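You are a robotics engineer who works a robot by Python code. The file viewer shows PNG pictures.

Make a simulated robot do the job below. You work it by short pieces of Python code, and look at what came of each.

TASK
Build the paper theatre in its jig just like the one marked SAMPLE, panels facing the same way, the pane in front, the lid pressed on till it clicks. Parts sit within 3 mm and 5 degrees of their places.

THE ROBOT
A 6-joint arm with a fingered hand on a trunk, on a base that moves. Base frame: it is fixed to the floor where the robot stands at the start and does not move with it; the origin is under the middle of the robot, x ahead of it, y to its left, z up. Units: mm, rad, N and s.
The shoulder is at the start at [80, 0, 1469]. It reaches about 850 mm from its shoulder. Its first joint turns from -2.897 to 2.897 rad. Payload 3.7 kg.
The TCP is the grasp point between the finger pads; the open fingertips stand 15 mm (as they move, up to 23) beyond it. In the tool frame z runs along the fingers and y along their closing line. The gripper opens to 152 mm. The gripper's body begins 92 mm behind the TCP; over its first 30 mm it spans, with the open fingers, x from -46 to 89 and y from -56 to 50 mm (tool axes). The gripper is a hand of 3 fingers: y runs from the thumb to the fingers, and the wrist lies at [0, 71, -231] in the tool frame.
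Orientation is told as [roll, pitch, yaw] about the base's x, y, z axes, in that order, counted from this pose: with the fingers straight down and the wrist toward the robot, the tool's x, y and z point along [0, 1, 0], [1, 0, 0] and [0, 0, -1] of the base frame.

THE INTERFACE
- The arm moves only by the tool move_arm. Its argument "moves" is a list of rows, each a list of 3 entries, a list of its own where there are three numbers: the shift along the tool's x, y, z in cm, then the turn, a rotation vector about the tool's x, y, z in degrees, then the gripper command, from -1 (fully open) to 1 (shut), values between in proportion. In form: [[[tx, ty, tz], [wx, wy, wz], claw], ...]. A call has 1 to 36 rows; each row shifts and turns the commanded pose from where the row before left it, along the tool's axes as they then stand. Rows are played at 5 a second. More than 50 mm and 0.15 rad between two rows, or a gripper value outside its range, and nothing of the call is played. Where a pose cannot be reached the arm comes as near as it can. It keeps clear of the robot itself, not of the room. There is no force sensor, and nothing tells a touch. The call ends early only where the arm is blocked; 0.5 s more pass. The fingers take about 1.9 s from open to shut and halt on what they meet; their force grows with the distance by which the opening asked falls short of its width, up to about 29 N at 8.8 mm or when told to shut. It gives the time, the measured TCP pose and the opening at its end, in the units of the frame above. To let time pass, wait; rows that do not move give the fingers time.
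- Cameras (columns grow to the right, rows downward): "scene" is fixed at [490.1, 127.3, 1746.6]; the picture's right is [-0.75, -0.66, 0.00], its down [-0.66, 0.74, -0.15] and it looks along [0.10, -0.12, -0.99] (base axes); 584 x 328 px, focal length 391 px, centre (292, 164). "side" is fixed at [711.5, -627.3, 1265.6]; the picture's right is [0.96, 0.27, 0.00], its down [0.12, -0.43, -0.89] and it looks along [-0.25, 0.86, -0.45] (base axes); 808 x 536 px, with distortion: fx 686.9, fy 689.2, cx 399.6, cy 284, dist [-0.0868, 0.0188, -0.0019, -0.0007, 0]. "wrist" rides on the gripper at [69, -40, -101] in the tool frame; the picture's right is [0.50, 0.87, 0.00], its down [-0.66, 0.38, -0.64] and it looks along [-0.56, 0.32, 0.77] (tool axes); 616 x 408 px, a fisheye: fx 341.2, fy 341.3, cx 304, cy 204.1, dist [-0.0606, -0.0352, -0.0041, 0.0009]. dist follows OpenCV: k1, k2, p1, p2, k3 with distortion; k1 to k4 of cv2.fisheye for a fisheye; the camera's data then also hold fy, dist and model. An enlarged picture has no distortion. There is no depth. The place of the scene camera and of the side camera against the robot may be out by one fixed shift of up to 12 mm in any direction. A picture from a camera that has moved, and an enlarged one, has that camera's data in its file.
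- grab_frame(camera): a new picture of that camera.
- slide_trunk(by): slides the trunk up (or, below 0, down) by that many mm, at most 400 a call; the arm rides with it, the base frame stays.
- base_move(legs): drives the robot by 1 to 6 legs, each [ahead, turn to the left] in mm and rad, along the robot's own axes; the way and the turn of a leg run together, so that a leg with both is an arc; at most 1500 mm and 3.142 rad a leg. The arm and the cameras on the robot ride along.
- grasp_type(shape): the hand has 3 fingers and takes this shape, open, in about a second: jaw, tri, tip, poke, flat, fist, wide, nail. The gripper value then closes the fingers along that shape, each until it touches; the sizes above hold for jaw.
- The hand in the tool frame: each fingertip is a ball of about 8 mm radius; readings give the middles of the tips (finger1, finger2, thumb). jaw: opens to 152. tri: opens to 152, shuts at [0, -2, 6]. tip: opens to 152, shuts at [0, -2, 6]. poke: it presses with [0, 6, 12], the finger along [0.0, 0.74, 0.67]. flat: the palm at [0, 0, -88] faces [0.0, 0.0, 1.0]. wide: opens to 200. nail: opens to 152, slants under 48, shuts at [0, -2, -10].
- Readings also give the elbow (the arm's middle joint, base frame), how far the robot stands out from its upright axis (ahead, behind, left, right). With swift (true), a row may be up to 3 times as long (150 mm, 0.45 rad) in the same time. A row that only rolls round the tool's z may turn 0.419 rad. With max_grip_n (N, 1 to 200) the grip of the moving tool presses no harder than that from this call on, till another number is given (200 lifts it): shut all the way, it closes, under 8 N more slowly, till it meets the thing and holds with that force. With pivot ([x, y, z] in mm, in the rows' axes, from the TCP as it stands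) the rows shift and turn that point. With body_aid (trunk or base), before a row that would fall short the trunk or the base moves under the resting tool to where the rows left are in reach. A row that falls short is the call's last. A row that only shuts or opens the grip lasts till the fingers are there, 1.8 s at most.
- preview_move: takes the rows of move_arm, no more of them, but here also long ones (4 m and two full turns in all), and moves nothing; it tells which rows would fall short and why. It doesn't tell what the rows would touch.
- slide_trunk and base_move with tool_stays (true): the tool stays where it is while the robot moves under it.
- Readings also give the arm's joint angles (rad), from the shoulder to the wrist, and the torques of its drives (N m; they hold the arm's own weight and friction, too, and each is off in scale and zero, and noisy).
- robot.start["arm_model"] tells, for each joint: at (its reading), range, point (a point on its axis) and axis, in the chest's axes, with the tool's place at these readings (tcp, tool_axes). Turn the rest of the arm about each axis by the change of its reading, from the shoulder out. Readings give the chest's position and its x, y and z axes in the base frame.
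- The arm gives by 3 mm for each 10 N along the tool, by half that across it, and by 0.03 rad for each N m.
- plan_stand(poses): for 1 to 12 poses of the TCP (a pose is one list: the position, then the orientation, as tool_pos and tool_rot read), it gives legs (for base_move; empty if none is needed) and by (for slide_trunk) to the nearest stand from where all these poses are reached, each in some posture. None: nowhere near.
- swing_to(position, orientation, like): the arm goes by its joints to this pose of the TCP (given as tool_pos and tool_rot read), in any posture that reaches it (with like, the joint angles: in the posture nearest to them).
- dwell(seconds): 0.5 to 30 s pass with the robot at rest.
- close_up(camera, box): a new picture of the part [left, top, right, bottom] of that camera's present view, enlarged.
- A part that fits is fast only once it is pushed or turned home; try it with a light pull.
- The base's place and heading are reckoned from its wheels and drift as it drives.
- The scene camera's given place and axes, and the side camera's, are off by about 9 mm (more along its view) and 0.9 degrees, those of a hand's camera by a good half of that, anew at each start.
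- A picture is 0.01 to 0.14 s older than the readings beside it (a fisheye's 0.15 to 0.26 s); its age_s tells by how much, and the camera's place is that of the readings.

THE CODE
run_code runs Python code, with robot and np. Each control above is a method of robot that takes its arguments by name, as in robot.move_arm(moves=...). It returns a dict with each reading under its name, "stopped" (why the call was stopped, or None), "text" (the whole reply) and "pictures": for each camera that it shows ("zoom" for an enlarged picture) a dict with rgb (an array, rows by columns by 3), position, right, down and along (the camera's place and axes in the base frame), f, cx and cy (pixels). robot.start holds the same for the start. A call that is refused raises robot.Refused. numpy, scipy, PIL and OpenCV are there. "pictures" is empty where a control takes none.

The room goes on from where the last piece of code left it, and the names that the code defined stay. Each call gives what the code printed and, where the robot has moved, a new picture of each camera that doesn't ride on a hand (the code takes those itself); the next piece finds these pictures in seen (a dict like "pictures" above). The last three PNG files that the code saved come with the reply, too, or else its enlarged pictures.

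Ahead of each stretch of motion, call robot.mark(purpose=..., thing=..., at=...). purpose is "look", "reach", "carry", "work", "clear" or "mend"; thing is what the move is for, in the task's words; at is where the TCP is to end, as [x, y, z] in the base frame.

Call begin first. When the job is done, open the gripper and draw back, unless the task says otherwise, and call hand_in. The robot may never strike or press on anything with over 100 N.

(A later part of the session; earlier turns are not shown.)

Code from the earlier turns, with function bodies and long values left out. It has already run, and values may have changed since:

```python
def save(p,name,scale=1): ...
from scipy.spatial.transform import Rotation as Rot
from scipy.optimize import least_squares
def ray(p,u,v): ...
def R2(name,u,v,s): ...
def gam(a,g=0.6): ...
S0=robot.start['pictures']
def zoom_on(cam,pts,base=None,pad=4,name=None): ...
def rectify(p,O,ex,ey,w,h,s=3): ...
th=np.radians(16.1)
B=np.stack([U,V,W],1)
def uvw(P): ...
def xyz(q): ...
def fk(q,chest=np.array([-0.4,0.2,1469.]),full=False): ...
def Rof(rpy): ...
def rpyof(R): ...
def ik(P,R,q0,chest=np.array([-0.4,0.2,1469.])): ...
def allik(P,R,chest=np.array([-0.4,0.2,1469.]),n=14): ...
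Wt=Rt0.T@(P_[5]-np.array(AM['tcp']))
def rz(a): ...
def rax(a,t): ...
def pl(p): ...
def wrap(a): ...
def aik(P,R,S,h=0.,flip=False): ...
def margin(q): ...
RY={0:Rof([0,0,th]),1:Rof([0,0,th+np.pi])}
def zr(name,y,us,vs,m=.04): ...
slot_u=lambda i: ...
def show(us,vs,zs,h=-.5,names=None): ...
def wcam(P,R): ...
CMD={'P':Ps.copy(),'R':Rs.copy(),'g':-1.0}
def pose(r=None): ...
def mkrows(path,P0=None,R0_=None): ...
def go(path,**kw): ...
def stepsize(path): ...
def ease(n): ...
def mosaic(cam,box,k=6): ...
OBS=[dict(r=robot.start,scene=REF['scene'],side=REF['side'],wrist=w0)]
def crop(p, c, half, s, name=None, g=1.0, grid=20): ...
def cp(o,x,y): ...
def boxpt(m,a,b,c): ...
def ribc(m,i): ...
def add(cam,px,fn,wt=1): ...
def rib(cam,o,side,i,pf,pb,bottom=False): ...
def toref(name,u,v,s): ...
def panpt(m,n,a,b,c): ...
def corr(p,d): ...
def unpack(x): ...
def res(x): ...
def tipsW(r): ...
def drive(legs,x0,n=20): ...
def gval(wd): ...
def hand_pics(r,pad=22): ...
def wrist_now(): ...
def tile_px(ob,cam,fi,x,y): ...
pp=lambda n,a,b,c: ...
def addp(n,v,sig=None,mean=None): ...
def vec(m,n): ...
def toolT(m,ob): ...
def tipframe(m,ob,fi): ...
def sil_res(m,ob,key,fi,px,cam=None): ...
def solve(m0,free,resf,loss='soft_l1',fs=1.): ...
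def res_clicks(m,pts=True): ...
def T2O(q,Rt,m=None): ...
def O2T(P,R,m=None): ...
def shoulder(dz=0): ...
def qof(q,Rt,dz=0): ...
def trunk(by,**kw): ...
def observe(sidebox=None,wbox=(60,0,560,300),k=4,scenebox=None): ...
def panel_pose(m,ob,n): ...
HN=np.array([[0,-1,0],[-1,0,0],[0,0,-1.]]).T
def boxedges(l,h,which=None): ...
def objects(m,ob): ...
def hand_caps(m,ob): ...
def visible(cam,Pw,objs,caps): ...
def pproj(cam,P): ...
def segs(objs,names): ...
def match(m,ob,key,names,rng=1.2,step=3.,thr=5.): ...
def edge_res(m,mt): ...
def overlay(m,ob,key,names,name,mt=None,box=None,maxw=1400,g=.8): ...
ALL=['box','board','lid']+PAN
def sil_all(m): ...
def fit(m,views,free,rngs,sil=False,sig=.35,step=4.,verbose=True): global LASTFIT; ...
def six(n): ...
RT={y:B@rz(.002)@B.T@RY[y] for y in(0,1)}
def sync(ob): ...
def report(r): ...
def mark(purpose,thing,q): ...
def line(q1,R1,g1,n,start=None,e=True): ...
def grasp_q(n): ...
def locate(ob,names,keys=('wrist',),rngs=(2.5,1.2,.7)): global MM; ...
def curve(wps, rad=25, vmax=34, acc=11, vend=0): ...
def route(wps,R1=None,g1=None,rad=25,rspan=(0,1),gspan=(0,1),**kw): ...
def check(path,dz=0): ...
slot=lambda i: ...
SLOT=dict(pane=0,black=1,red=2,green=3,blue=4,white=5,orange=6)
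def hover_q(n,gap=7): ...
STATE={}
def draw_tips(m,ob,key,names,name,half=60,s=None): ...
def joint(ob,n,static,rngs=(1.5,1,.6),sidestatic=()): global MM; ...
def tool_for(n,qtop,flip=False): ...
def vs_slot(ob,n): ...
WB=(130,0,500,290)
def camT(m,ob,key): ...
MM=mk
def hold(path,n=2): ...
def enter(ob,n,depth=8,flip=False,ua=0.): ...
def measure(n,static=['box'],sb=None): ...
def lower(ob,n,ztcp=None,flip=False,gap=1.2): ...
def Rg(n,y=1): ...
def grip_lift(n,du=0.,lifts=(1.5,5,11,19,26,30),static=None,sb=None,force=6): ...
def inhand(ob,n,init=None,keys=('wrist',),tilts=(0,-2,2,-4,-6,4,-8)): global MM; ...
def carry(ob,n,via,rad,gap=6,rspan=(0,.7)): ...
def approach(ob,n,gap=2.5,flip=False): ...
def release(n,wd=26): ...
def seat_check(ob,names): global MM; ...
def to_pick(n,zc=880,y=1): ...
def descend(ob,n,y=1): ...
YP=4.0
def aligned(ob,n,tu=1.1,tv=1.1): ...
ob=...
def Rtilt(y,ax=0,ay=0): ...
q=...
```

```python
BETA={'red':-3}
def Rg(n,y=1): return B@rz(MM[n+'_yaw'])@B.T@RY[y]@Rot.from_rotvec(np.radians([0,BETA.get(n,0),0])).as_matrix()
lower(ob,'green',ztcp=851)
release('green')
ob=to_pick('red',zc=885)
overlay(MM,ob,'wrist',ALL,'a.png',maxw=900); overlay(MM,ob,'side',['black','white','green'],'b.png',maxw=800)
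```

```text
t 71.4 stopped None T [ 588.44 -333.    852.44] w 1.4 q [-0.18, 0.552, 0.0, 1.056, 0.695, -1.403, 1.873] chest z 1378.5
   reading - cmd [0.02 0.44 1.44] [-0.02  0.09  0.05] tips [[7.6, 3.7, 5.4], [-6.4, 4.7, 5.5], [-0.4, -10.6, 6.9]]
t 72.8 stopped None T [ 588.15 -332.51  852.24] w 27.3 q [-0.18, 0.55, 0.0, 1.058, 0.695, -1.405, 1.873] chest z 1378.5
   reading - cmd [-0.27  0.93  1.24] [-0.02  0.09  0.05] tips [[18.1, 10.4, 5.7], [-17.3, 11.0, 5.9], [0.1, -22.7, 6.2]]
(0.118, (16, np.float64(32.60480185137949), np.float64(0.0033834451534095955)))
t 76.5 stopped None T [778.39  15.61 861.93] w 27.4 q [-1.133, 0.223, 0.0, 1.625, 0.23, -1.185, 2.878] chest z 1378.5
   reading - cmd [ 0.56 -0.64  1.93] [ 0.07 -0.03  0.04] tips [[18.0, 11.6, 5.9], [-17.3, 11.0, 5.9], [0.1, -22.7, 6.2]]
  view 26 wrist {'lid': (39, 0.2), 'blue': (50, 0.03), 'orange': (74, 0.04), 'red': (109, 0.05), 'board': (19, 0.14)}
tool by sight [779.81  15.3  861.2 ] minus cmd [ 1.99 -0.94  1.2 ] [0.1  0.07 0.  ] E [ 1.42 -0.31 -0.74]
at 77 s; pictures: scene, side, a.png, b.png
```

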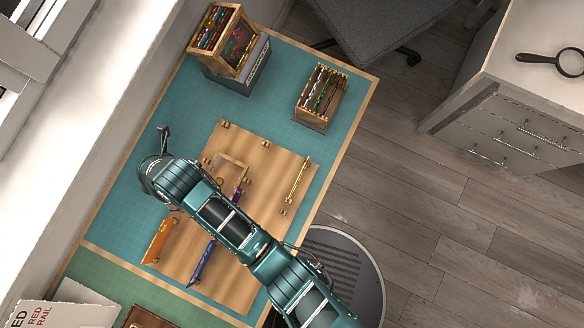

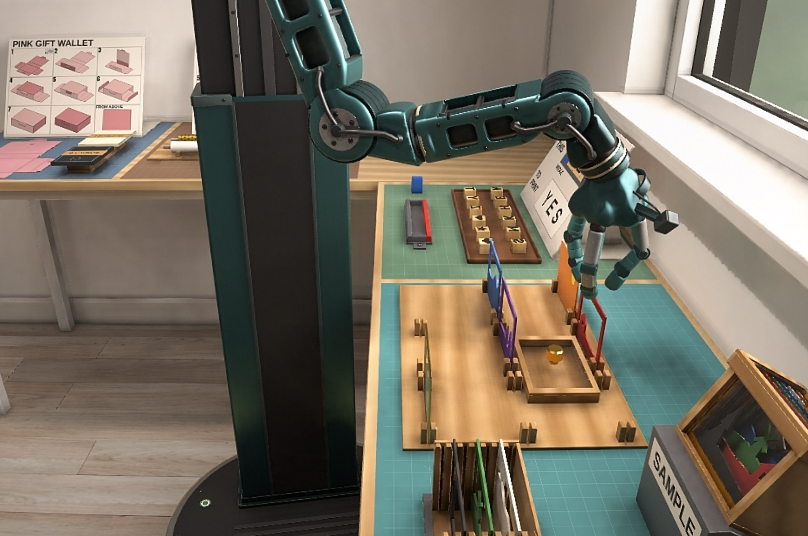

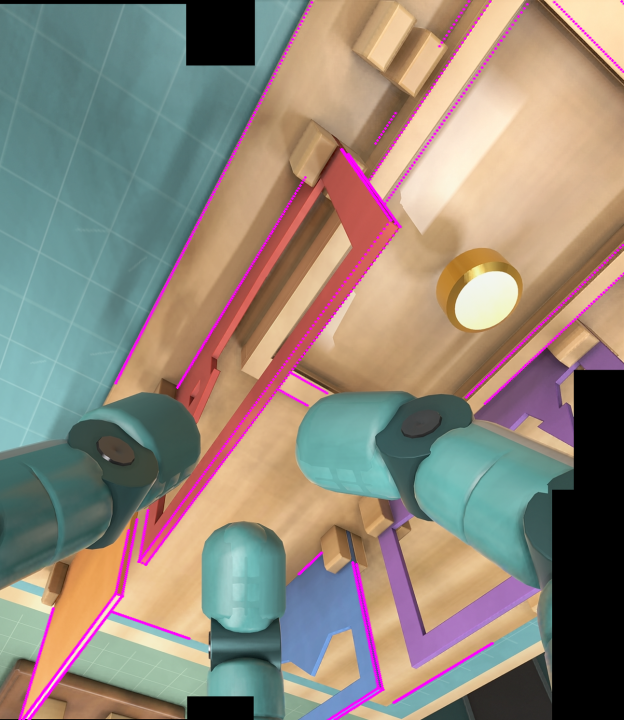

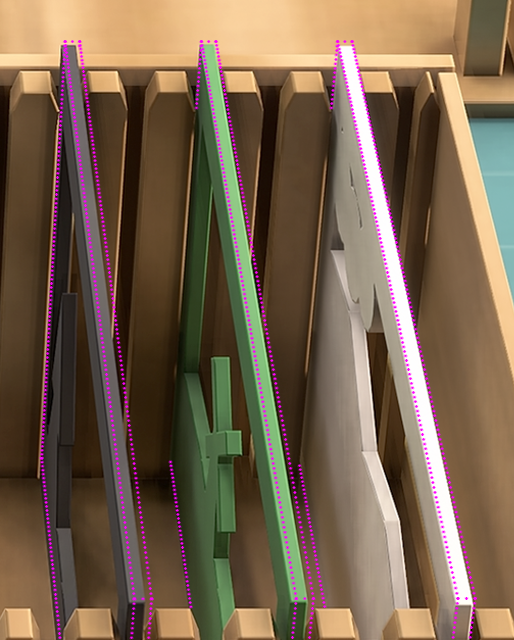

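```python
ob,e=descend(ob,'red')
assert abs(e[0])<1.8 and -1.5<e[2]<1.5
def grip_lift(n,du=0.,lifts=(1.5,5,11,19,26,30),static=None,sb=None,force=6):
    q0=uvw(CMD['P']); mark('reach',n+(' panel' if n!='pane' else ''),q0)
    r=go([(CMD['P'],CMD['R'],1.0)],max_grip_n=force)
    mark('carry',n+(' panel' if n!='pane' else ''),slot(SLOT[n])+[-YP,0,22])
    r=go(hold([(xyz(q0+[du,0,dz]),CMD['R'],1.) for dz in lifts]))
    ob=observe(sb,wbox=(130,0,500,290)); STATE[n]='gone'; ob['state']=dict(STATE)
    static=static or [k for k in ALL if k!=n and k not in STATE]
    locate(ob,static); inhand(ob,n,init=[0,-4.1,-2.3,np.radians(-2),-np.radians(BETA.get(n,0)),0]); joint(ob,n,static); return ob
ob=grip_lift('red',sb=[560,230,630,380])
overlay(MM,ob,'wrist',['red'],'a.png',maxw=900); overlay(MM,ob,'side',['red'],'b.png',maxw=900)
```

```text
t 77.8 stopped None T [776.61  17.2  831.53] w 27.4 q [-1.134, 0.208, 0.0, 1.536, 0.241, -1.084, 2.854] chest z 1378.5
   reading - cmd [-1.22  0.96 -1.47] [ 0.07 -0.03  0.04] tips [[18.0, 11.6, 5.9], [-17.3, 11.0, 5.9], [0.1, -22.7, 6.2]]
  view 27 wrist {'lid': (18, 0.18), 'blue': (29, 0.04), 'orange': (58, 0.05), 'red': (111, 0.06), 'board': (12, 0.21)}
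tool by sight [777.37  16.59 831.84] minus cmd [-0.45  0.35 -1.16] [0.13 0.07 0.01] E [ 0.76 -0.61  0.31]
grasp error [-0.45  0.35 -1.16]
t 79.3 stopped None T [776.61  17.2  831.73] w 2.5 q [-1.134, 0.208, 0.0, 1.536, 0.241, -1.084, 2.854] chest z 1378.5
   reading - cmd [-1.22  0.96 -1.27] [ 0.07 -0.03  0.04] tips [[7.3, 3.1, 6.4], [-7.2, 4.2, 5.8], [0.7, -10.9, 6.1]]
t 81.4 stopped None T [777.1   16.65 861.13] w 2.5 q [-1.133, 0.216, 0.0, 1.639, 0.229, -1.192, 2.882] chest z 1378.5
   reading - cmd [-0.72  0.41 -1.87] [ 0.07 -0.03  0.04] tips [[7.3, 3.8, 4.9], [-6.4, 4.0, 5.6], [0.7, -10.9, 6.1]]
  view 28 wrist {'orange': (48, 0.07), 'lid': (92, 0.23), 'blue': (48, 0.04), 'board': (17, 0.11)}
tool by sight [777.22  16.66 862.  ] minus cmd [-0.6   0.41 -1.  ] [0.14 0.09 0.  ] E [0.12 0.01 0.87]
inliers 206 in hand [ 0.45 -3.86 -4.05] [0.14 4.39 0.88]
  view 28 wrist {'lid': (65, 0.24), 'blue': (50, 0.06), 'orange': (48, 0.06), 'red': (109, 0.06), 'board': (16, 0.12)}
  view 28 side {'red': (104, 0.02)}
tool [777.17  16.7  862.  ] minus cmd [-0.65  0.46 -1.  ] [ 0.14  0.09 -0.  ]
in hand [ 0.44 -3.93 -4.21] [0.16 4.39 0.88]
at 81 s; pictures: scene, side, a.png, b.png
```

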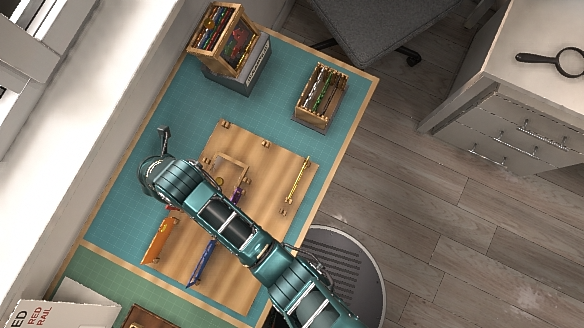

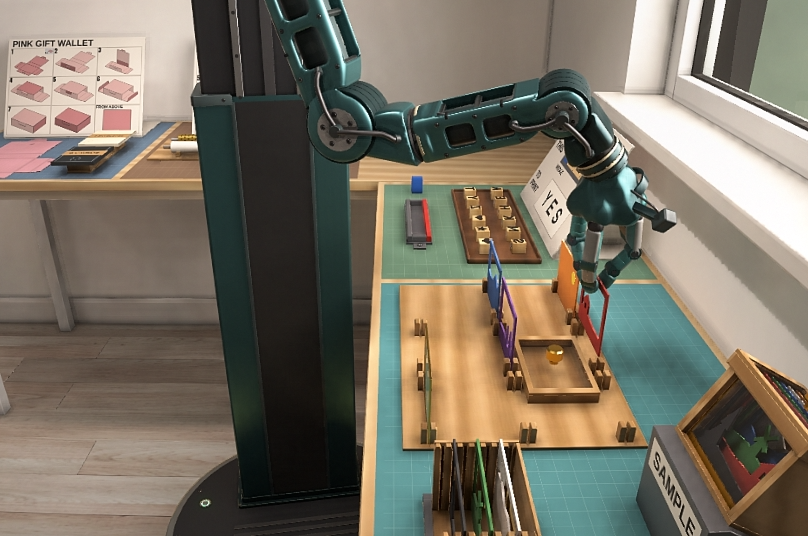

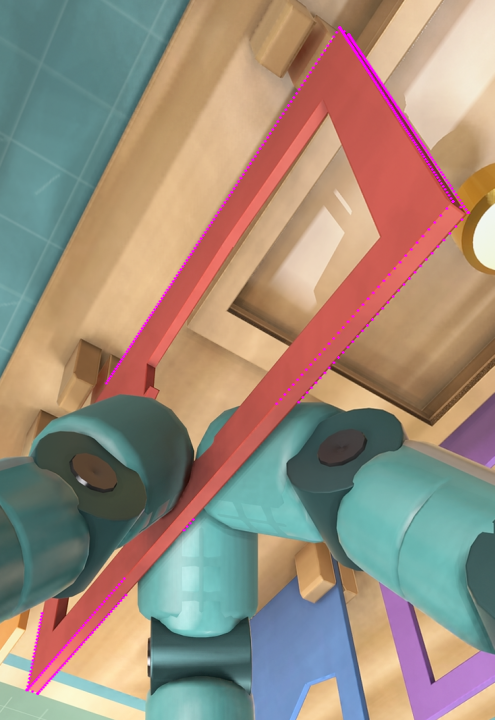

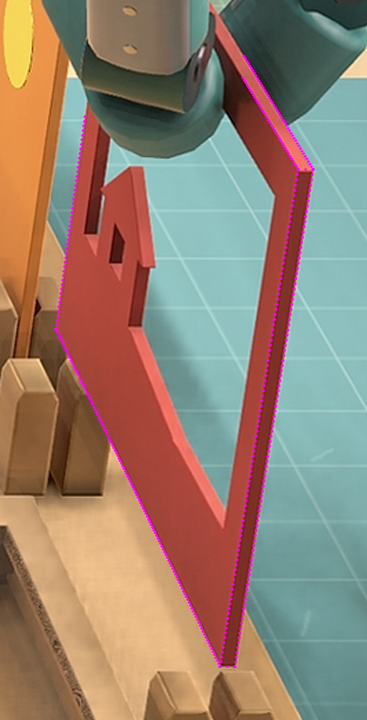

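```python
sync(ob)
hq,hR=tool_for('red',slot(2)+[0,0,MM['PH']+6],flip=True); print(hq)
for z in (hq[2],hq[2]-15,852):
    ok=[dz for dz in range(-60,102,2) if (q:=qof([hq[0],hq[1],z],hR,dz)) is not None and margin(q)>.03 and q[3]>.42]; print(z,ok[0],ok[-1])
DZ=50
from scipy.interpolate import CubicSpline
P0=uvw(CMD['P'])+[0,0,DZ]; R0f=CMD['R']; Sh=O2T(shoulder(DZ)[0],np.eye(3))[0]
N=32; tt=np.arange(1,N+1)/N; sm=lambda x:np.clip(x,0,1)**2*(3-2*np.clip(x,0,1))
dR=rz(np.pi).T@hR@R0f.T; dv=Rot.from_matrix(dR).as_rotvec()
hR_=vec(MM,STATE['red'][1])
def flip_path(x):
    cs=CubicSpline([0,.25,.5,.75,1],[P0[:2],x[0:2],x[2:4],x[4:6],hq[:2]],bc_type='clamped')
    tl_=CubicSpline(np.linspace(0,1,8),np.r_[0,x[6:12],0]); zz=np.interp(tt,[0,.14,.88,1],[P0[2],937,937,hq[2]]); out=[]
    for t,z in zip(tt,zz):
        y=.35*sm(t/.94)+.65*min(t/.94,1); q=np.r_[cs(t),z]; a=q[:2]-Sh[:2]; a/=np.linalg.norm(a); ax=xyz([a[1],-a[0],0])
        out.append((xyz(q),Rot.from_rotvec(ax*tl_(t)).as_matrix()@rz(np.pi*y)@Rot.from_rotvec(dv*t).as_matrix()@R0f,1.))
    return out,tl_(tt)
def stretch(P,R):
    S,h_=shoulder(DZ); Po,Ro=T2O(uvw(P),R); return np.linalg.norm(Po+Ro@Wt-S)
def cost(x):
    path,tl_=flip_path(x); r=[]
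    for P,R,g in path:
        d=stretch(P,R); q=qof(uvw(P),R,DZ) if d<606.5 else None
        r+=[max(0,d-599)*1.,max(0,.07-margin(q))*150 if q is not None else 0]
    Q=np.array([p[0] for p in path]); r+=list(tl_*8)+list(np.linalg.norm(np.diff(Q,axis=0),axis=1)*.05)+list(np.diff(tl_,2)*100)
    return np.array(r)
s=least_squares(cost,np.r_[755,-110,700,-260,640,-320,0,0,.05,.2,.25,.15],x_scale=np.r_[[30]*6,[.1]*6],max_nfev=60)
fpath,tl_=flip_path(s.x)
for (P,R,g),t_ in zip(fpath,tl_):
    Pp,Rp=P+R@hR_[:3],R@Rot.from_rotvec(hR_[3:]).as_matrix()@HN; cs_=[uvw(Pp+Rp@np.array([0,s_*58,-90.3])) for s_ in(-1,1)]
    print(np.round(uvw(P)),round(np.degrees(t_),1),qof(uvw(P),R,DZ)[[1,3,4,5,6]],np.round(cs_[0]),np.round(cs_[1]))
rows=mkrows(fpath,xyz(P0),R0f); print(max(np.linalg.norm(x[0])*10 for x in rows),max(np.radians(np.linalg.norm(x[1])) for x in rows))
```

```text
[ 585.21 -334.96  921.2 ]
921.20235545301 14 86
906.20235545301 -2 70
852 -56 16
[777.  14. 918.] -0.1 [ 0.23  1.64  0.29 -1.23  2.79] [784. -46. 833.] [777.  70. 830.]
[775.   6. 923.] -0.3 [ 0.25  1.64  0.35 -1.28  2.69] [787. -53. 838.] [771.  62. 836.]
[773.  -6. 929.] -0.4 [ 0.27  1.63  0.42 -1.34  2.58] [790. -64. 844.] [764.  49. 842.]
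[770. -21. 934.] -0.5 [ 0.3   1.61  0.49 -1.41  2.46] [792. -77. 849.] [756.  33. 847.]
[767. -38. 937.] -0.5 [ 0.33  1.57  0.56 -1.47  2.34] [794. -92. 852.] [748.  15. 850.]
[765. -57. 937.] -0.5 [ 0.37  1.5   0.61 -1.54  2.21] [ 797. -108.  852.] [740.  -6. 850.]
[762. -76. 937.] -0.4 [ 0.42  1.43  0.66 -1.6   2.07] [ 799. -123.  852.] [733. -28. 850.]
[760. -95. 937.] -0.2 [ 0.47  1.34  0.69 -1.66  1.94] [ 803. -138.  852.] [726. -51. 850.]
[ 759. -113.  937.] 0.1 [ 0.52  1.25  0.71 -1.72  1.8 ] [ 806. -150.  852.] [720. -73. 850.]
[ 758. -129.  937.] 0.5 [ 0.58  1.15  0.71 -1.77  1.66] [ 810. -161.  852.] [715. -94. 850.]
[ 758. -145.  937.] 1.1 [ 0.64  1.04  0.69 -1.81  1.51] [ 813. -171.  853.] [ 712. -116.  849.]
[ 757. -160.  937.] 1.8 [ 0.69  0.93  0.66 -1.85  1.36] [ 816. -180.  854.] [ 709. -137.  848.]
[ 756. -174.  937.] 2.8 [ 0.75  0.82  0.62 -1.88  1.2 ] [ 818. -188.  854.] [ 706. -159.  848.]
[ 754. -188.  937.] 4.2 [ 0.8   0.73  0.56 -1.89  1.05] [ 818. -196.  855.] [ 704. -180.  847.]
[ 751. -202.  937.] 5.7 [ 0.84  0.65  0.49 -1.9   0.89] [ 817. -204.  857.] [ 702. -203.  846.]
[ 747. -216.  937.] 7.4 [ 0.87  0.6   0.42 -1.91  0.74] [ 814. -212.  857.] [ 699. -226.  845.]
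[ 741. -230.  937.] 9.0 [ 0.88  0.58  0.33 -1.92  0.6 ] [ 808. -221.  858.] [ 696. -249.  846.]
[ 733. -245.  937.] 10.4 [ 0.89  0.56  0.24 -1.93  0.46] [ 799. -230.  857.] [ 691. -271.  846.]
[ 724. -259.  937.] 11.4 [ 0.89  0.56  0.15 -1.94  0.33] [ 787. -239.  856.] [ 685. -293.  848.]
[ 714. -272.  937.] 11.9 [ 0.9   0.55  0.06 -1.94  0.2 ] [ 773. -248.  855.] [ 678. -313.  849.]
[ 703. -285.  937.] 12.0 [ 0.9   0.55 -0.03 -1.94  0.07] [ 758. -256.  853.] [ 670. -332.  851.]
[ 691. -296.  937.] 11.7 [ 0.89  0.56 -0.12 -1.94 -0.06] [ 740. -263.  851.] [ 661. -348.  853.]
[ 678. -306.  937.] 11.0 [ 0.89  0.57 -0.21 -1.94 -0.19] [ 721. -270.  849.] [ 651. -362.  854.]
[ 665. -315.  937.] 10.0 [ 0.87  0.59 -0.29 -1.94 -0.31] [ 700. -274.  848.] [ 641. -374.  855.]
[ 651. -322.  937.] 8.7 [ 0.85  0.63 -0.37 -1.94 -0.44] [ 679. -277.  847.] [ 631. -382.  855.]
[ 637. -327.  937.] 7.2 [ 0.83  0.68 -0.44 -1.94 -0.57] [ 658. -279.  847.] [ 620. -388.  855.]
[ 623. -330.  937.] 5.6 [ 0.8   0.73 -0.5  -1.94 -0.7 ] [ 638. -279.  847.] [ 610. -392.  855.]
[ 611. -333.  937.] 4.1 [ 0.78  0.77 -0.55 -1.93 -0.81] [ 620. -279.  848.] [ 601. -394.  854.]
[ 601. -334.  934.] 2.7 [ 0.75  0.8  -0.59 -1.9  -0.91] [ 603. -279.  845.] [ 594. -394.  849.]
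[ 592. -335.  929.] 1.5 [ 0.73  0.82 -0.62 -1.88 -1.  ] [ 590. -278.  842.] [ 589. -394.  844.]
[ 587. -335.  925.] 0.5 [ 0.74  0.8  -0.62 -1.86 -1.01] [ 583. -277.  839.] [ 584. -393.  840.]
[ 585. -335.  921.] 0.0 [ 0.75  0.76 -0.62 -1.85 -1.  ] [ 581. -276.  835.] [ 581. -392.  835.]
19.428835233230895 0.126695728769845
at 81 s; pictures: none, as the robot has not moved
```

```python
cs_,cc_=corr(S0['side'],vec(MM,'side')),corr(S0['scene'],vec(MM,'scene'))
for a_,b_ in [((700,158),(100,100)),((700,195),(110,100)),((700,158),(130,100))]:
    o1,d1=ray(cs_,*a_);o2,d2=ray(cc_,*b_);o1,d1,o2,d2=[uvw(x)[[0,2]] for x in(o1,d1,o2,d2)]
    t_=np.linalg.solve(np.stack([d1,-d2],1),o2-o1);print('sill u,z',o1+d1*t_[0])
hq=hq+[0,0,10]
s=least_squares(cost,s.x,x_scale=np.r_[[30]*6,[.1]*6],max_nfev=40); fpath,tl_=flip_path(s.x)
print(np.degrees(tl_.max()),min(margin(qof(uvw(P),R,DZ)) for P,R,g in fpath))
mark('carry','red panel',slot(2)+[4,0,22])
r=trunk(DZ)
print(robot.preview_move(moves=mkrows(hold(fpath)))['text'])
```

```text
sill u,z [969.9  977.68]
sill u,z [989.75 913.73]
sill u,z [ 888.42 1027.91]
11.987966001612417 0.0669589433428035
t 82.6 stopped None T [777.73  16.16 911.83] w 3.5 q [-1.133, 0.215, 0.0, 1.639, 0.229, -1.19, 2.882] chest z 1428.0
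   reading - cmd [ 0.56 -0.54 -0.16] [-0.08 -0.12  0.04] tips [[7.3, 3.8, 4.9], [-7.4, 4.1, 5.5], [0.7, -10.9, 6.1]]
every row is in reach
fingertips at the last pose, as now bent (base frame): [[644.0, -162.0, 927.0], [647.0, -175.0, 927.0], [631.0, -172.0, 926.0]]
at 83 s; pictures: scene, side
```

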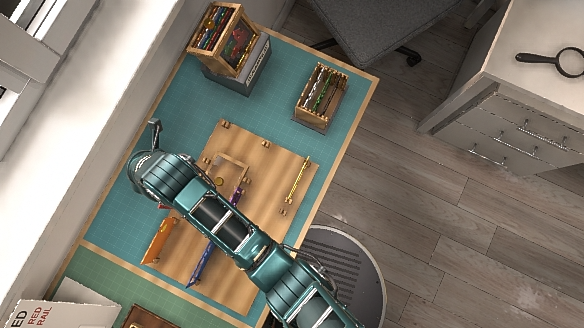

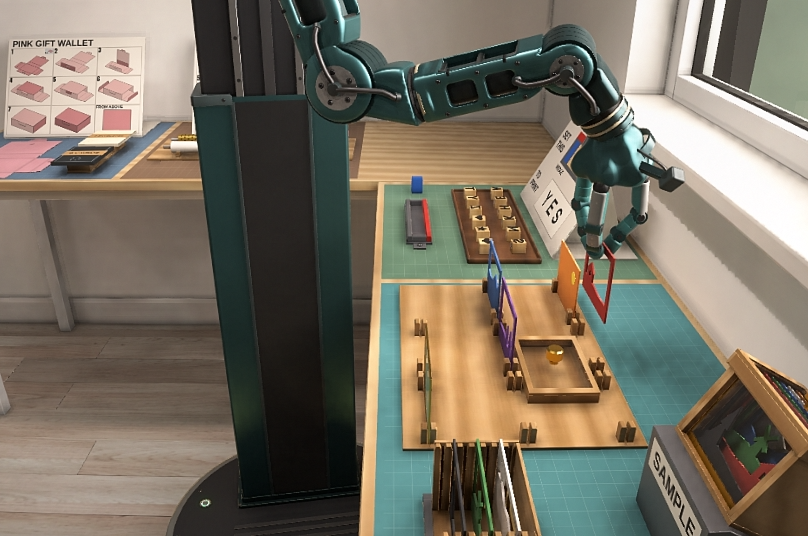

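```python
r=go(hold(fpath))
ob=measure('red')
overlay(MM,ob,'wrist',['red','box','green','black','white'],'a.png',maxw=1000); overlay(MM,ob,'side',['red','box'],'b.png',maxw=1000)
```

```text
t 89.9 stopped None T [ 585.18 -334.27  933.34] w 2.5 q [-0.459, 0.723, 0.0, 0.852, -0.63, -1.897, -1.035] chest z 1428.0
   reading - cmd [-0.03  0.69  2.14] [-0.27 -0.14  0.1 ] tips [[7.3, 3.8, 4.9], [-7.2, 3.8, 7.2], [0.7, -10.9, 6.1]]
  view 29 wrist {'box': (232, 0.11)}
tool by sight [ 584.98 -334.83  932.09] minus cmd [-0.23  0.12  0.88] [-0.3  -0.22  0.11] E [-0.2  -0.57 -1.25]
inliers 126 in hand [ 0.02 -3.56 -3.93] [0.38 6.18 0.44]
  view 29 wrist {'red': (107, 0.08), 'box': (275, 0.09)}
  view 29 side {'red': (116, 0.09)}
tool [ 584.63 -334.85  931.94] minus cmd [-0.58  0.11  0.74] [-0.3  -0.36  0.09]
in hand [ 0.05 -3.94 -4.44] [0.36 6.15 0.61]
corners vs slot (a,b,c): bottom [-0.76 60.   18.46] [ -0.06 -55.92  15.53] top [ -0.98  57.71 108.72] [ -0.27 -58.2  105.79]
at 90 s; pictures: scene, side, a.png, b.png
```

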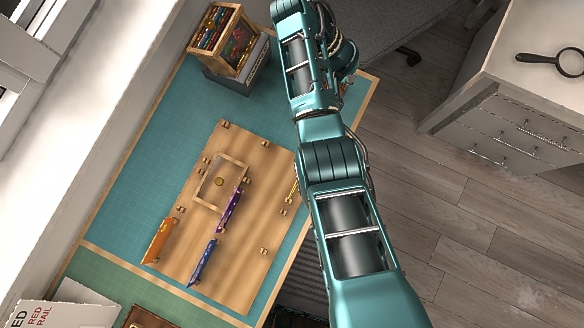

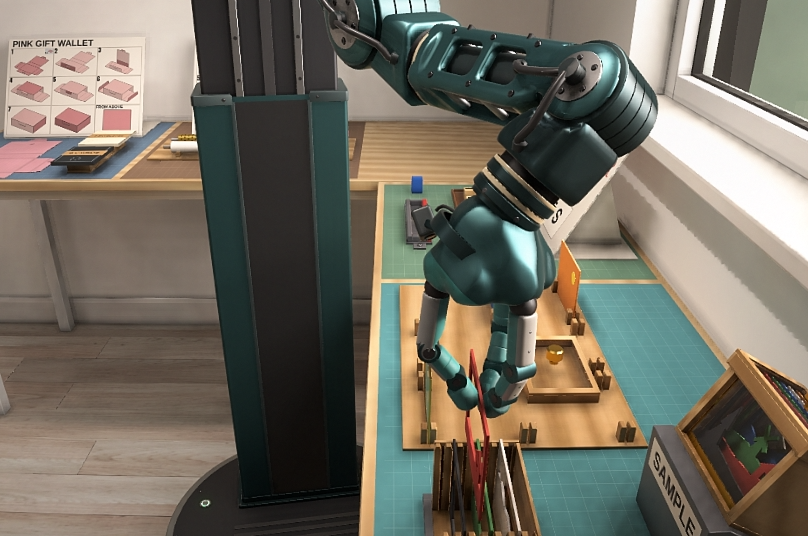

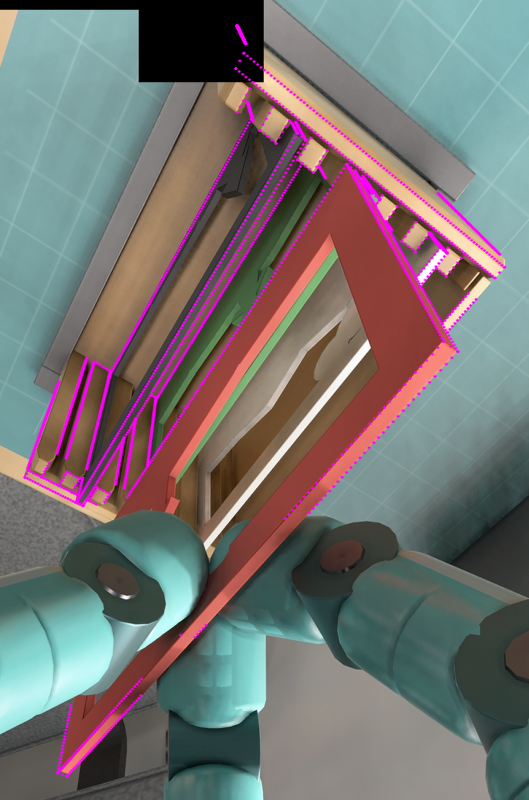

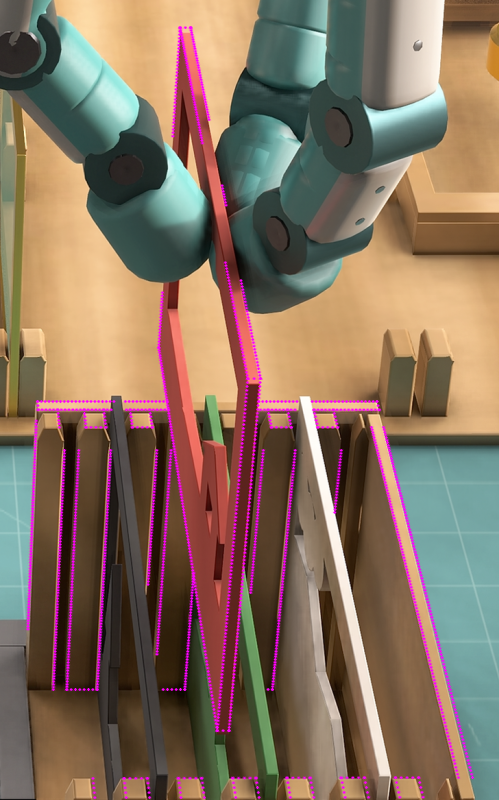

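```python
for z in (2.5,-9,-25,-35):
    q,Rt=tool_for('red',slot(2)+[0,0,MM['PH']+z],True); print(z,q,qof(q,Rt))
ob=approach(ob,'red',flip=True)
if aligned(ob,'red'):
    r=enter(ob,'red',depth=9,flip=True); ob=measure('red')
overlay(MM,ob,'side',['red','box'],'b.png',maxw=900)
```

```text
2.5 [ 585.24 -334.74  917.47] [-0.46  0.71  0.    0.82 -0.63 -1.85 -0.99]
-9 [ 585.24 -334.74  905.97] [-0.46  0.73  0.    0.75 -0.62 -1.8  -0.95]
-25 [ 585.24 -334.74  889.97] [-0.46  0.76  0.    0.62 -0.61 -1.73 -0.9 ]
-35 [ 585.24 -334.74  879.97] [-0.46  0.79  0.    0.52 -0.61 -1.67 -0.85]
t 91.2 stopped None T [ 585.83 -334.12  917.34] w 3.0 q [-0.466, 0.724, 0.0, 0.791, -0.623, -1.845, -0.976] chest z 1428.0
   reading - cmd [ 0.59  0.62 -0.13] [ 0.5   0.01 -0.34] tips [[7.3, 3.8, 4.9], [-7.5, 3.9, 5.8], [0.7, -10.9, 6.1]]
  view 30 wrist {'box': (227, 0.13)}
tool by sight [ 585.81 -335.11  917.01] minus cmd [ 0.57 -0.37 -0.46] [ 0.41 -0.02 -0.26] E [-0.02 -1.   -0.34]
inliers 143 in hand [ 0.12 -3.67 -4.39] [0.9  6.13 0.29]
  view 30 wrist {'red': (108, 0.09), 'box': (270, 0.12)}
  view 30 side {'red': (121, 0.07)}
tool [ 585.56 -335.15  916.89] minus cmd [ 0.32 -0.41 -0.58] [ 0.43 -0.14 -0.29]
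in hand [ 0.12 -3.79 -4.33] [0.25 5.82 0.64]
corners vs slot (a,b,c): bottom [ 1.16 57.76  1.89] [  0.53 -58.19   1.69] top [ 0.78 57.61 92.18] [  0.15 -58.34  91.98]
corners vs slot (a,b,c): bottom [ 1.16 57.76  1.89] [  0.53 -58.19   1.69] top [ 0.78 57.61 92.18] [  0.15 -58.34  91.98]
at 91 s; pictures: scene, side, b.png
```

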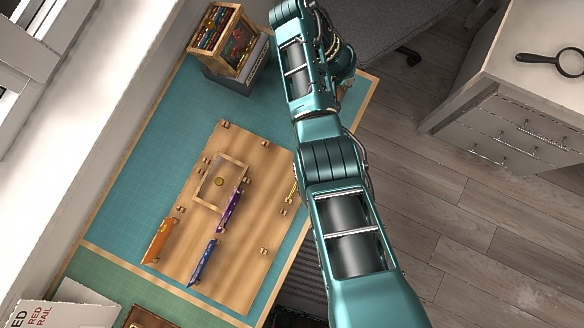

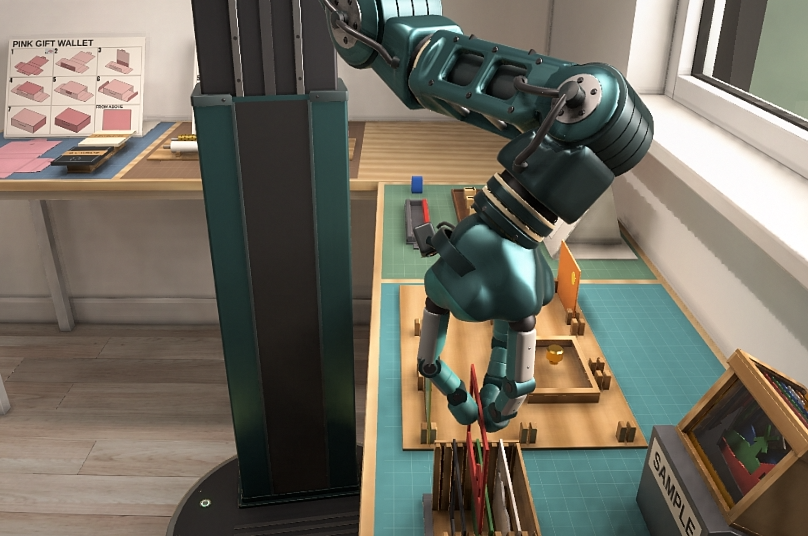

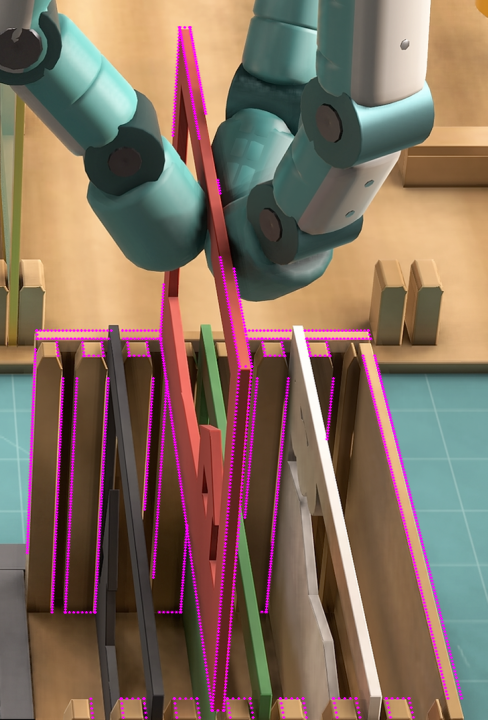

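```python
r=enter(ob,'red',depth=11,flip=True); ob=measure('red')
overlay(MM,ob,'side',['red','box'],'b.png',maxw=900)
```

```text
t 92.9 stopped None T [ 586.16 -333.16  905.64] w 3.0 q [-0.468, 0.738, 0.0, 0.714, -0.625, -1.792, -0.944] chest z 1428.0
   reading - cmd [1.08 1.6  1.56] [-0.18  0.47  0.22] tips [[7.3, 3.8, 4.9], [-7.5, 3.9, 5.8], [0.7, -10.9, 6.1]]
  view 31 wrist {'box': (171, 0.22)}
tool by sight [ 584.8  -332.43  905.23] minus cmd [-0.28  2.34  1.15] [-0.17  0.56  0.21] E [-1.36  0.73 -0.41]
inliers 168 in hand [ 0.04 -3.57 -4.08] [0.09 6.11 0.65]
  view 31 wrist {'red': (98, 0.06), 'box': (196, 0.18)}
  view 31 side {'red': (102, 0.16)}
tool [ 584.55 -332.42  905.24] minus cmd [-0.53  2.35  1.17] [-0.13  0.5   0.16]
in hand [ 0.02 -3.53 -3.75] [0.04 6.13 0.58]
corners vs slot (a,b,c): bottom [ -0.92  60.47 -10.18] [ -0.46 -55.48 -10.56] top [-0.45 60.17 80.11] [  0.   -55.78  79.73]
at 93 s; pictures: scene, side, b.png
```

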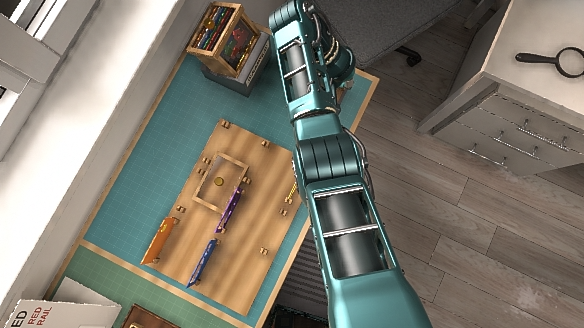

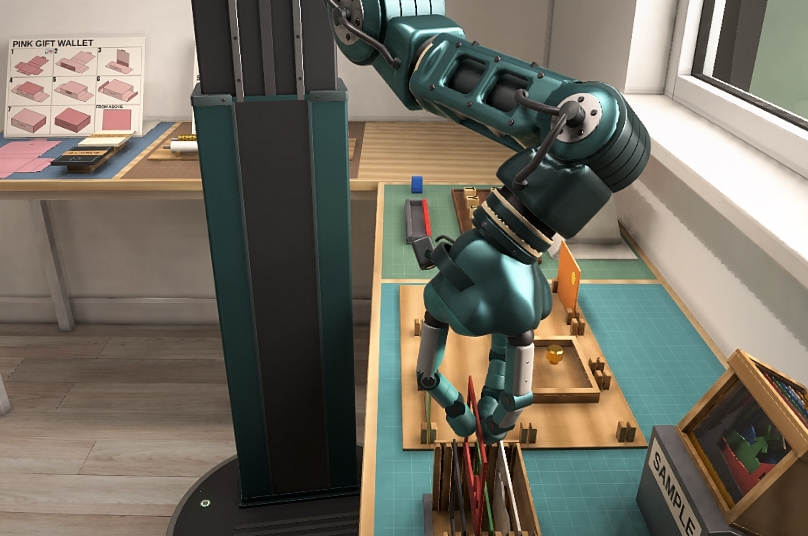

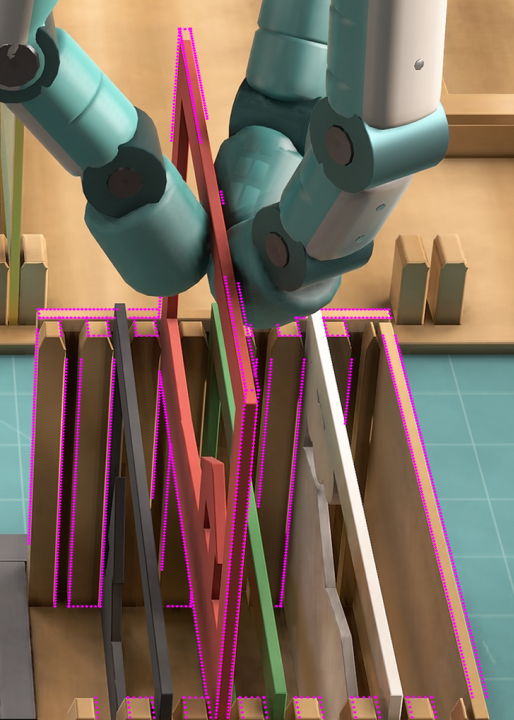

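```python
MM=fit(MM,[(OBS[26],'side',['black','white','green']),(OBS[26],'scene',['black','white','green'])],six('Sblack')+six('Swhite')+six('Sgreen'),[1.2,.7],step=3.)
for n in('black','white','green'): print(n,vec(MM,'S'+n)[:3],np.degrees(vec(MM,'S'+n)[3:]))
def locate(ob,names,keys=('wrist',),rngs=(2.,1.,.6),multi=True):
    global MM
    E='E%d_'%ob['id']; best=None
    P,R=toolT({**MM,**{E+str(j):0 for j in range(6)}},ob); d=CMD['P']-P
    for d0 in [np.zeros(3),d,xyz([0,-1.5,0]),xyz([0,1.5,0]),xyz([-1.2,0,0]),xyz([1.2,0,0])][:6 if multi else 1]:
        m=dict(MM); m.update({E+str(j):(d0[j] if j<3 else 0.) for j in range(6)})
        m=fit(m,[(ob,k,names) for k in keys],six(E),rngs,verbose=False,step=4.)
        sc=int((np.abs(edge_res(m,match(m,ob,'wrist',names,.6,3.)))<.2).sum())
        if best is None or sc>best[0]: best=(sc,m)
    MM=best[1];P,R=toolT(MM,ob); print('inl',best[0],'tool by sight',uvw(P),'minus cmd',uvw(P-CMD['P']),np.degrees(Rot.from_matrix(R@CMD['R'].T).as_rotvec())@B,'E',uvw(vec(MM,E)[:3]))
def boxset(): return ['box']+[n for n,s_ in STATE.items() if s_[0]=='slot' and MM['S%s0'%n]!=0]
locate(ob,boxset()); inhand(ob,'red',init=vec(MM,'H30_')); joint(ob,'red',boxset()); vs_slot(ob,'red')
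overlay(MM,ob,'wrist',boxset()+['red'],'a.png',maxw=1200); overlay(MM,ob,'side',['red'],'b.png',maxw=900)
```

```text
view 26 side {'black': (57, 0.09), 'white': (59, 0.02), 'green': (55, 0.04)}
  view 26 scene {'black': (62, 0.1), 'white': (64, 0.14), 'green': (61, 0.05)}
black [-0.7  -0.3  -0.34] [-0.04  0.04 -0.08]
white [-0.09 -0.54 -0.43] [ 0.02 -0.04 -0.21]
green [-0.45 -0.06 -0.4 ] [ 0.01 -0.07 -0.25]
inl 213 tool by sight [ 584.65 -335.25  905.03] minus cmd [-0.43 -0.49  0.95] [-0.23  0.42  0.25] E [-1.51 -2.09 -0.61]
inliers 135 in hand [ 0.04 -3.58 -4.08] [0.09 6.12 0.64]
  view 31 wrist {'green': (20, 0.16), 'box': (228, 0.1), 'black': (63, 0.08), 'white': (13, 0.26), 'red': (103, 0.04)}
  view 31 side {'red': (103, 0.09)}
tool [ 584.48 -335.28  905.02] minus cmd [-0.6  -0.51  0.94] [-0.21  0.34  0.22]
in hand [ 0.09 -3.82 -4.39] [0.03 6.08 0.72]
corners vs slot (a,b,c): bottom [-0.94 57.53 -9.91] [ -0.64 -58.42 -10.03] top [-0.76 57.44 80.37] [ -0.45 -58.51  80.25]
at 93 s; pictures: a.png, b.png
```

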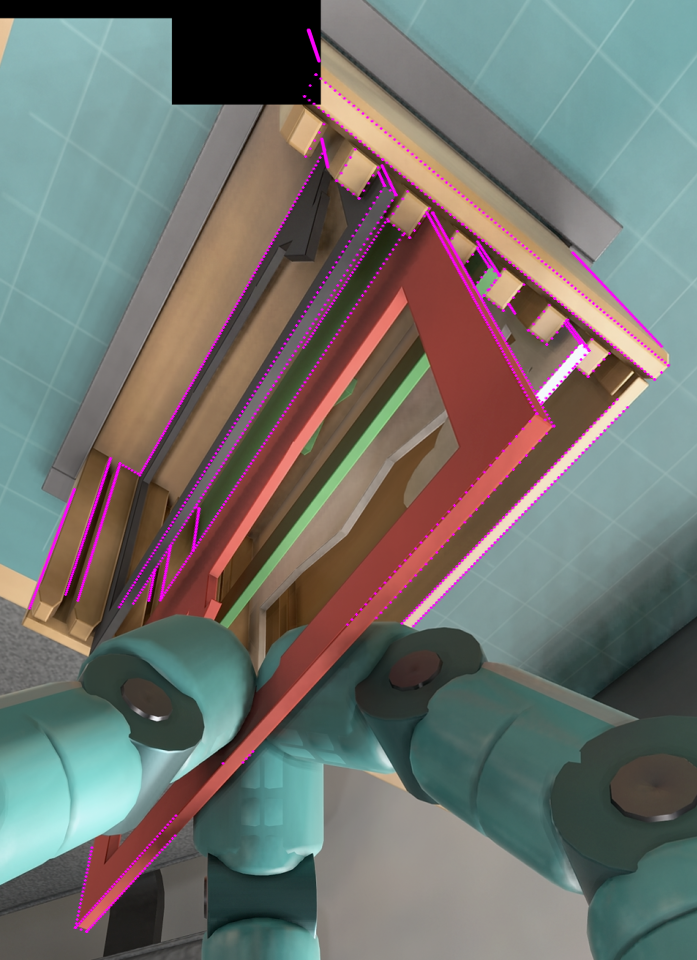

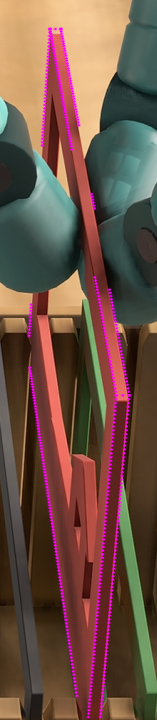

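```python
sync(ob); mark('carry','red panel',uvw(CMD['P'])-[0,0,53])
r=trunk(-53)
release('red')
ob=observe([405,420,570,536],wbox=WB); ob['state']=dict(STATE); locate(ob,boxset(),multi=False); seat_check(ob,['red'])
overlay(MM,ob,'wrist',['red'],'a.png',maxw=900); save(ob['side'],'b.png')
def Rt_(y,ax=0,ay=0): return RT[y]@Rot.from_rotvec(np.radians([ax,ay,0])).as_matrix()
def okq(q,sign=None): return q is not None and margin(q)>.03 and q[3]>.42 and (sign is None or q[6]>0)
def win(q,R,S,sign=None):
    ok=[zs for zs in range(1100,1481,5) if okq(aik(xyz(q),R,xyz([S[0],S[1],zs]),th-1.3),sign)]
    return (ok[0],ok[-1]) if ok else None
for label,S,y,betas in [('A y0',(351,102),0,(0,-5)),('A y1 lean',(351,102),1,(12,16,20,-12,-16,-20)),('B',(332,215),1,(0,5,-5)),('B',(345,215),1,(0,)),('B',(380,215),1,(0,5,-5))]:
  for b_ in betas:
    for n in('blue','orange'):
        sg=1 if y==1 else None; du=4 if y==0 else -4; g=np.array([MM[n+'_u']+du,MM[n+'_v'],833]); sl=slot(SLOT[n])+[du,0,0]
        print(label,S,'beta',b_,n,'pick',win(g,Rt_(y,0,b_),S,sg),win(g+[0,0,30],Rt_(y,0,b_),S,sg),win(g+[0,0,105],Rt_(y,0,b_),S,sg),'place',win(sl+[0,0,100],Rt_(y,2,b_),S,sg),win(sl+[0,0,78],Rt_(y,2,b_),S,sg),win(sl+[0,0,22],Rt_(y,2,b_),S,sg))
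```

```text
t 94.2 stopped None T [ 583.91 -334.64  852.84] w 3.0 q [-0.469, 0.735, 0.0, 0.717, -0.625, -1.792, -0.944] chest z 1377.0
   reading - cmd [-0.57  0.64  0.83] [ 0.03  0.13 -0.  ] tips [[7.3, 3.8, 4.9], [-7.5, 3.9, 5.8], [0.7, -10.9, 6.1]]
t 95.6 stopped None T [ 583.98 -334.76  852.74] w 24.7 q [-0.468, 0.735, 0.0, 0.717, -0.625, -1.792, -0.944] chest z 1376.9
   reading - cmd [-0.5   0.52  0.72] [ 0.03  0.13 -0.  ] tips [[17.3, 9.9, 5.9], [-18.5, 11.5, 7.3], [0.6, -21.1, 6.0]]
inl 203 tool by sight [ 584.04 -334.69  851.72] minus cmd [-0.43  0.59 -0.3 ] [0.03 0.04 0.04] E [ 0.06  0.07 -1.02]
red best height (110, 0)
A y0 (351, 102) beta 0 blue pick (1480, 1480) None None place (1385, 1405) (1360, 1385) (1305, 1330)
A y0 (351, 102) beta 0 orange pick (1390, 1390) (1420, 1420) None place (1365, 1375) (1340, 1350) (1285, 1295)
A y0 (351, 102) beta -5 blue pick (1480, 1480) None None place (1395, 1435) (1370, 1415) (1315, 1360)
A y0 (351, 102) beta -5 orange pick (1385, 1385) (1415, 1415) None place (1380, 1410) (1355, 1385) (1300, 1330)
A y1 lean (351, 102) beta 12 blue pick None None None place (1180, 1480) (1160, 1480) (1105, 1480)
A y1 lean (351, 102) beta 12 orange pick None None None place (1165, 1480) (1140, 1480) (1100, 1480)
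A y1 lean (351, 102) beta 16 blue pick None None None place (1175, 1480) (1150, 1480) (1100, 1480)
A y1 lean (351, 102) beta 16 orange pick None None None place (1155, 1480) (1135, 1480) (1100, 1480)
A y1 lean (351, 102) beta 20 blue pick None None None place (1165, 1480) (1140, 1480) (1100, 1480)
A y1 lean (351, 102) beta 20 orange pick None None None place (1145, 1480) (1125, 1480) (1100, 1480)
A y1 lean (351, 102) beta -12 blue pick None None None place (1210, 1470) (1185, 1445) (1130, 1390)
A y1 lean (351, 102) beta -12 orange pick None None None place (1180, 1455) (1160, 1435) (1105, 1380)
A y1 lean (351, 102) beta -16 blue pick None None None place (1210, 1440) (1185, 1420) (1130, 1365)
A y1 lean (351, 102) beta -16 orange pick (1475, 1480) None None place (1175, 1425) (1155, 1405) (1100, 1350)
A y1 lean (351, 102) beta -20 blue pick (1440, 1480) (1470, 1480) None place (1205, 1410) (1180, 1385) (1125, 1330)
A y1 lean (351, 102) beta -20 orange pick (1445, 1480) (1475, 1480) None place (1170, 1395) (1150, 1370) (1100, 1315)
B (332, 215) beta 0 blue pick (1240, 1480) (1270, 1480) (1345, 1480) place (1100, 1320) (1100, 1300) (1100, 1245)
B (332, 215) beta 0 orange pick (1330, 1480) (1360, 1480) (1435, 1480) place (1100, 1295) (1100, 1270) (1100, 1215)
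B (332, 215) beta 5 blue pick (1180, 1480) (1210, 1480) (1285, 1480) place (1100, 1375) (1100, 1355) (1100, 1300)
B (332, 215) beta 5 orange pick None None None place (1100, 1355) (1100, 1335) (1100, 1280)
B (332, 215) beta -5 blue pick (1250, 1480) (1280, 1480) (1355, 1480) place (1100, 1230) (1100, 1205) (1100, 1150)
B (332, 215) beta -5 orange pick (1305, 1480) (1335, 1480) (1410, 1480) place None None None
B (345, 215) beta 0 blue pick (1230, 1480) (1260, 1480) (1335, 1480) place (1100, 1335) (1100, 1315) (1100, 1260)
B (345, 215) beta 0 orange pick (1320, 1480) (1350, 1480) (1425, 1480) place (1100, 1310) (1100, 1290) (1100, 1235)
B (380, 215) beta 0 blue pick (1205, 1480) (1235, 1480) (1310, 1480) place (1100, 1365) (1100, 1340) (1100, 1285)
B (380, 215) beta 0 orange pick (1295, 1480) (1325, 1480) (1400, 1480) place (1100, 1350) (1100, 1325) (1100, 1270)
B (380, 215) beta 5 blue pick (1205, 1480) (1235, 1480) (1310, 1480) place (1100, 1410) (1100, 1390) (1100, 1330)
B (380, 215) beta 5 orange pick (1375, 1480) (1405, 1480) (1480, 1480) place (1100, 1395) (1100, 1375) (1100, 1320)
B (380, 215) beta -5 blue pick (1225, 1480) (1255, 1480) (1330, 1480) place (1100, 1300) (1100, 1280) (1100, 1220)
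B (380, 215) beta -5 orange pick (1290, 1480) (1320, 1480) (1395, 1480) place (1100, 1275) (1100, 1255) (1100, 1200)
at 96 s; pictures: scene, side, a.png, b.png
```

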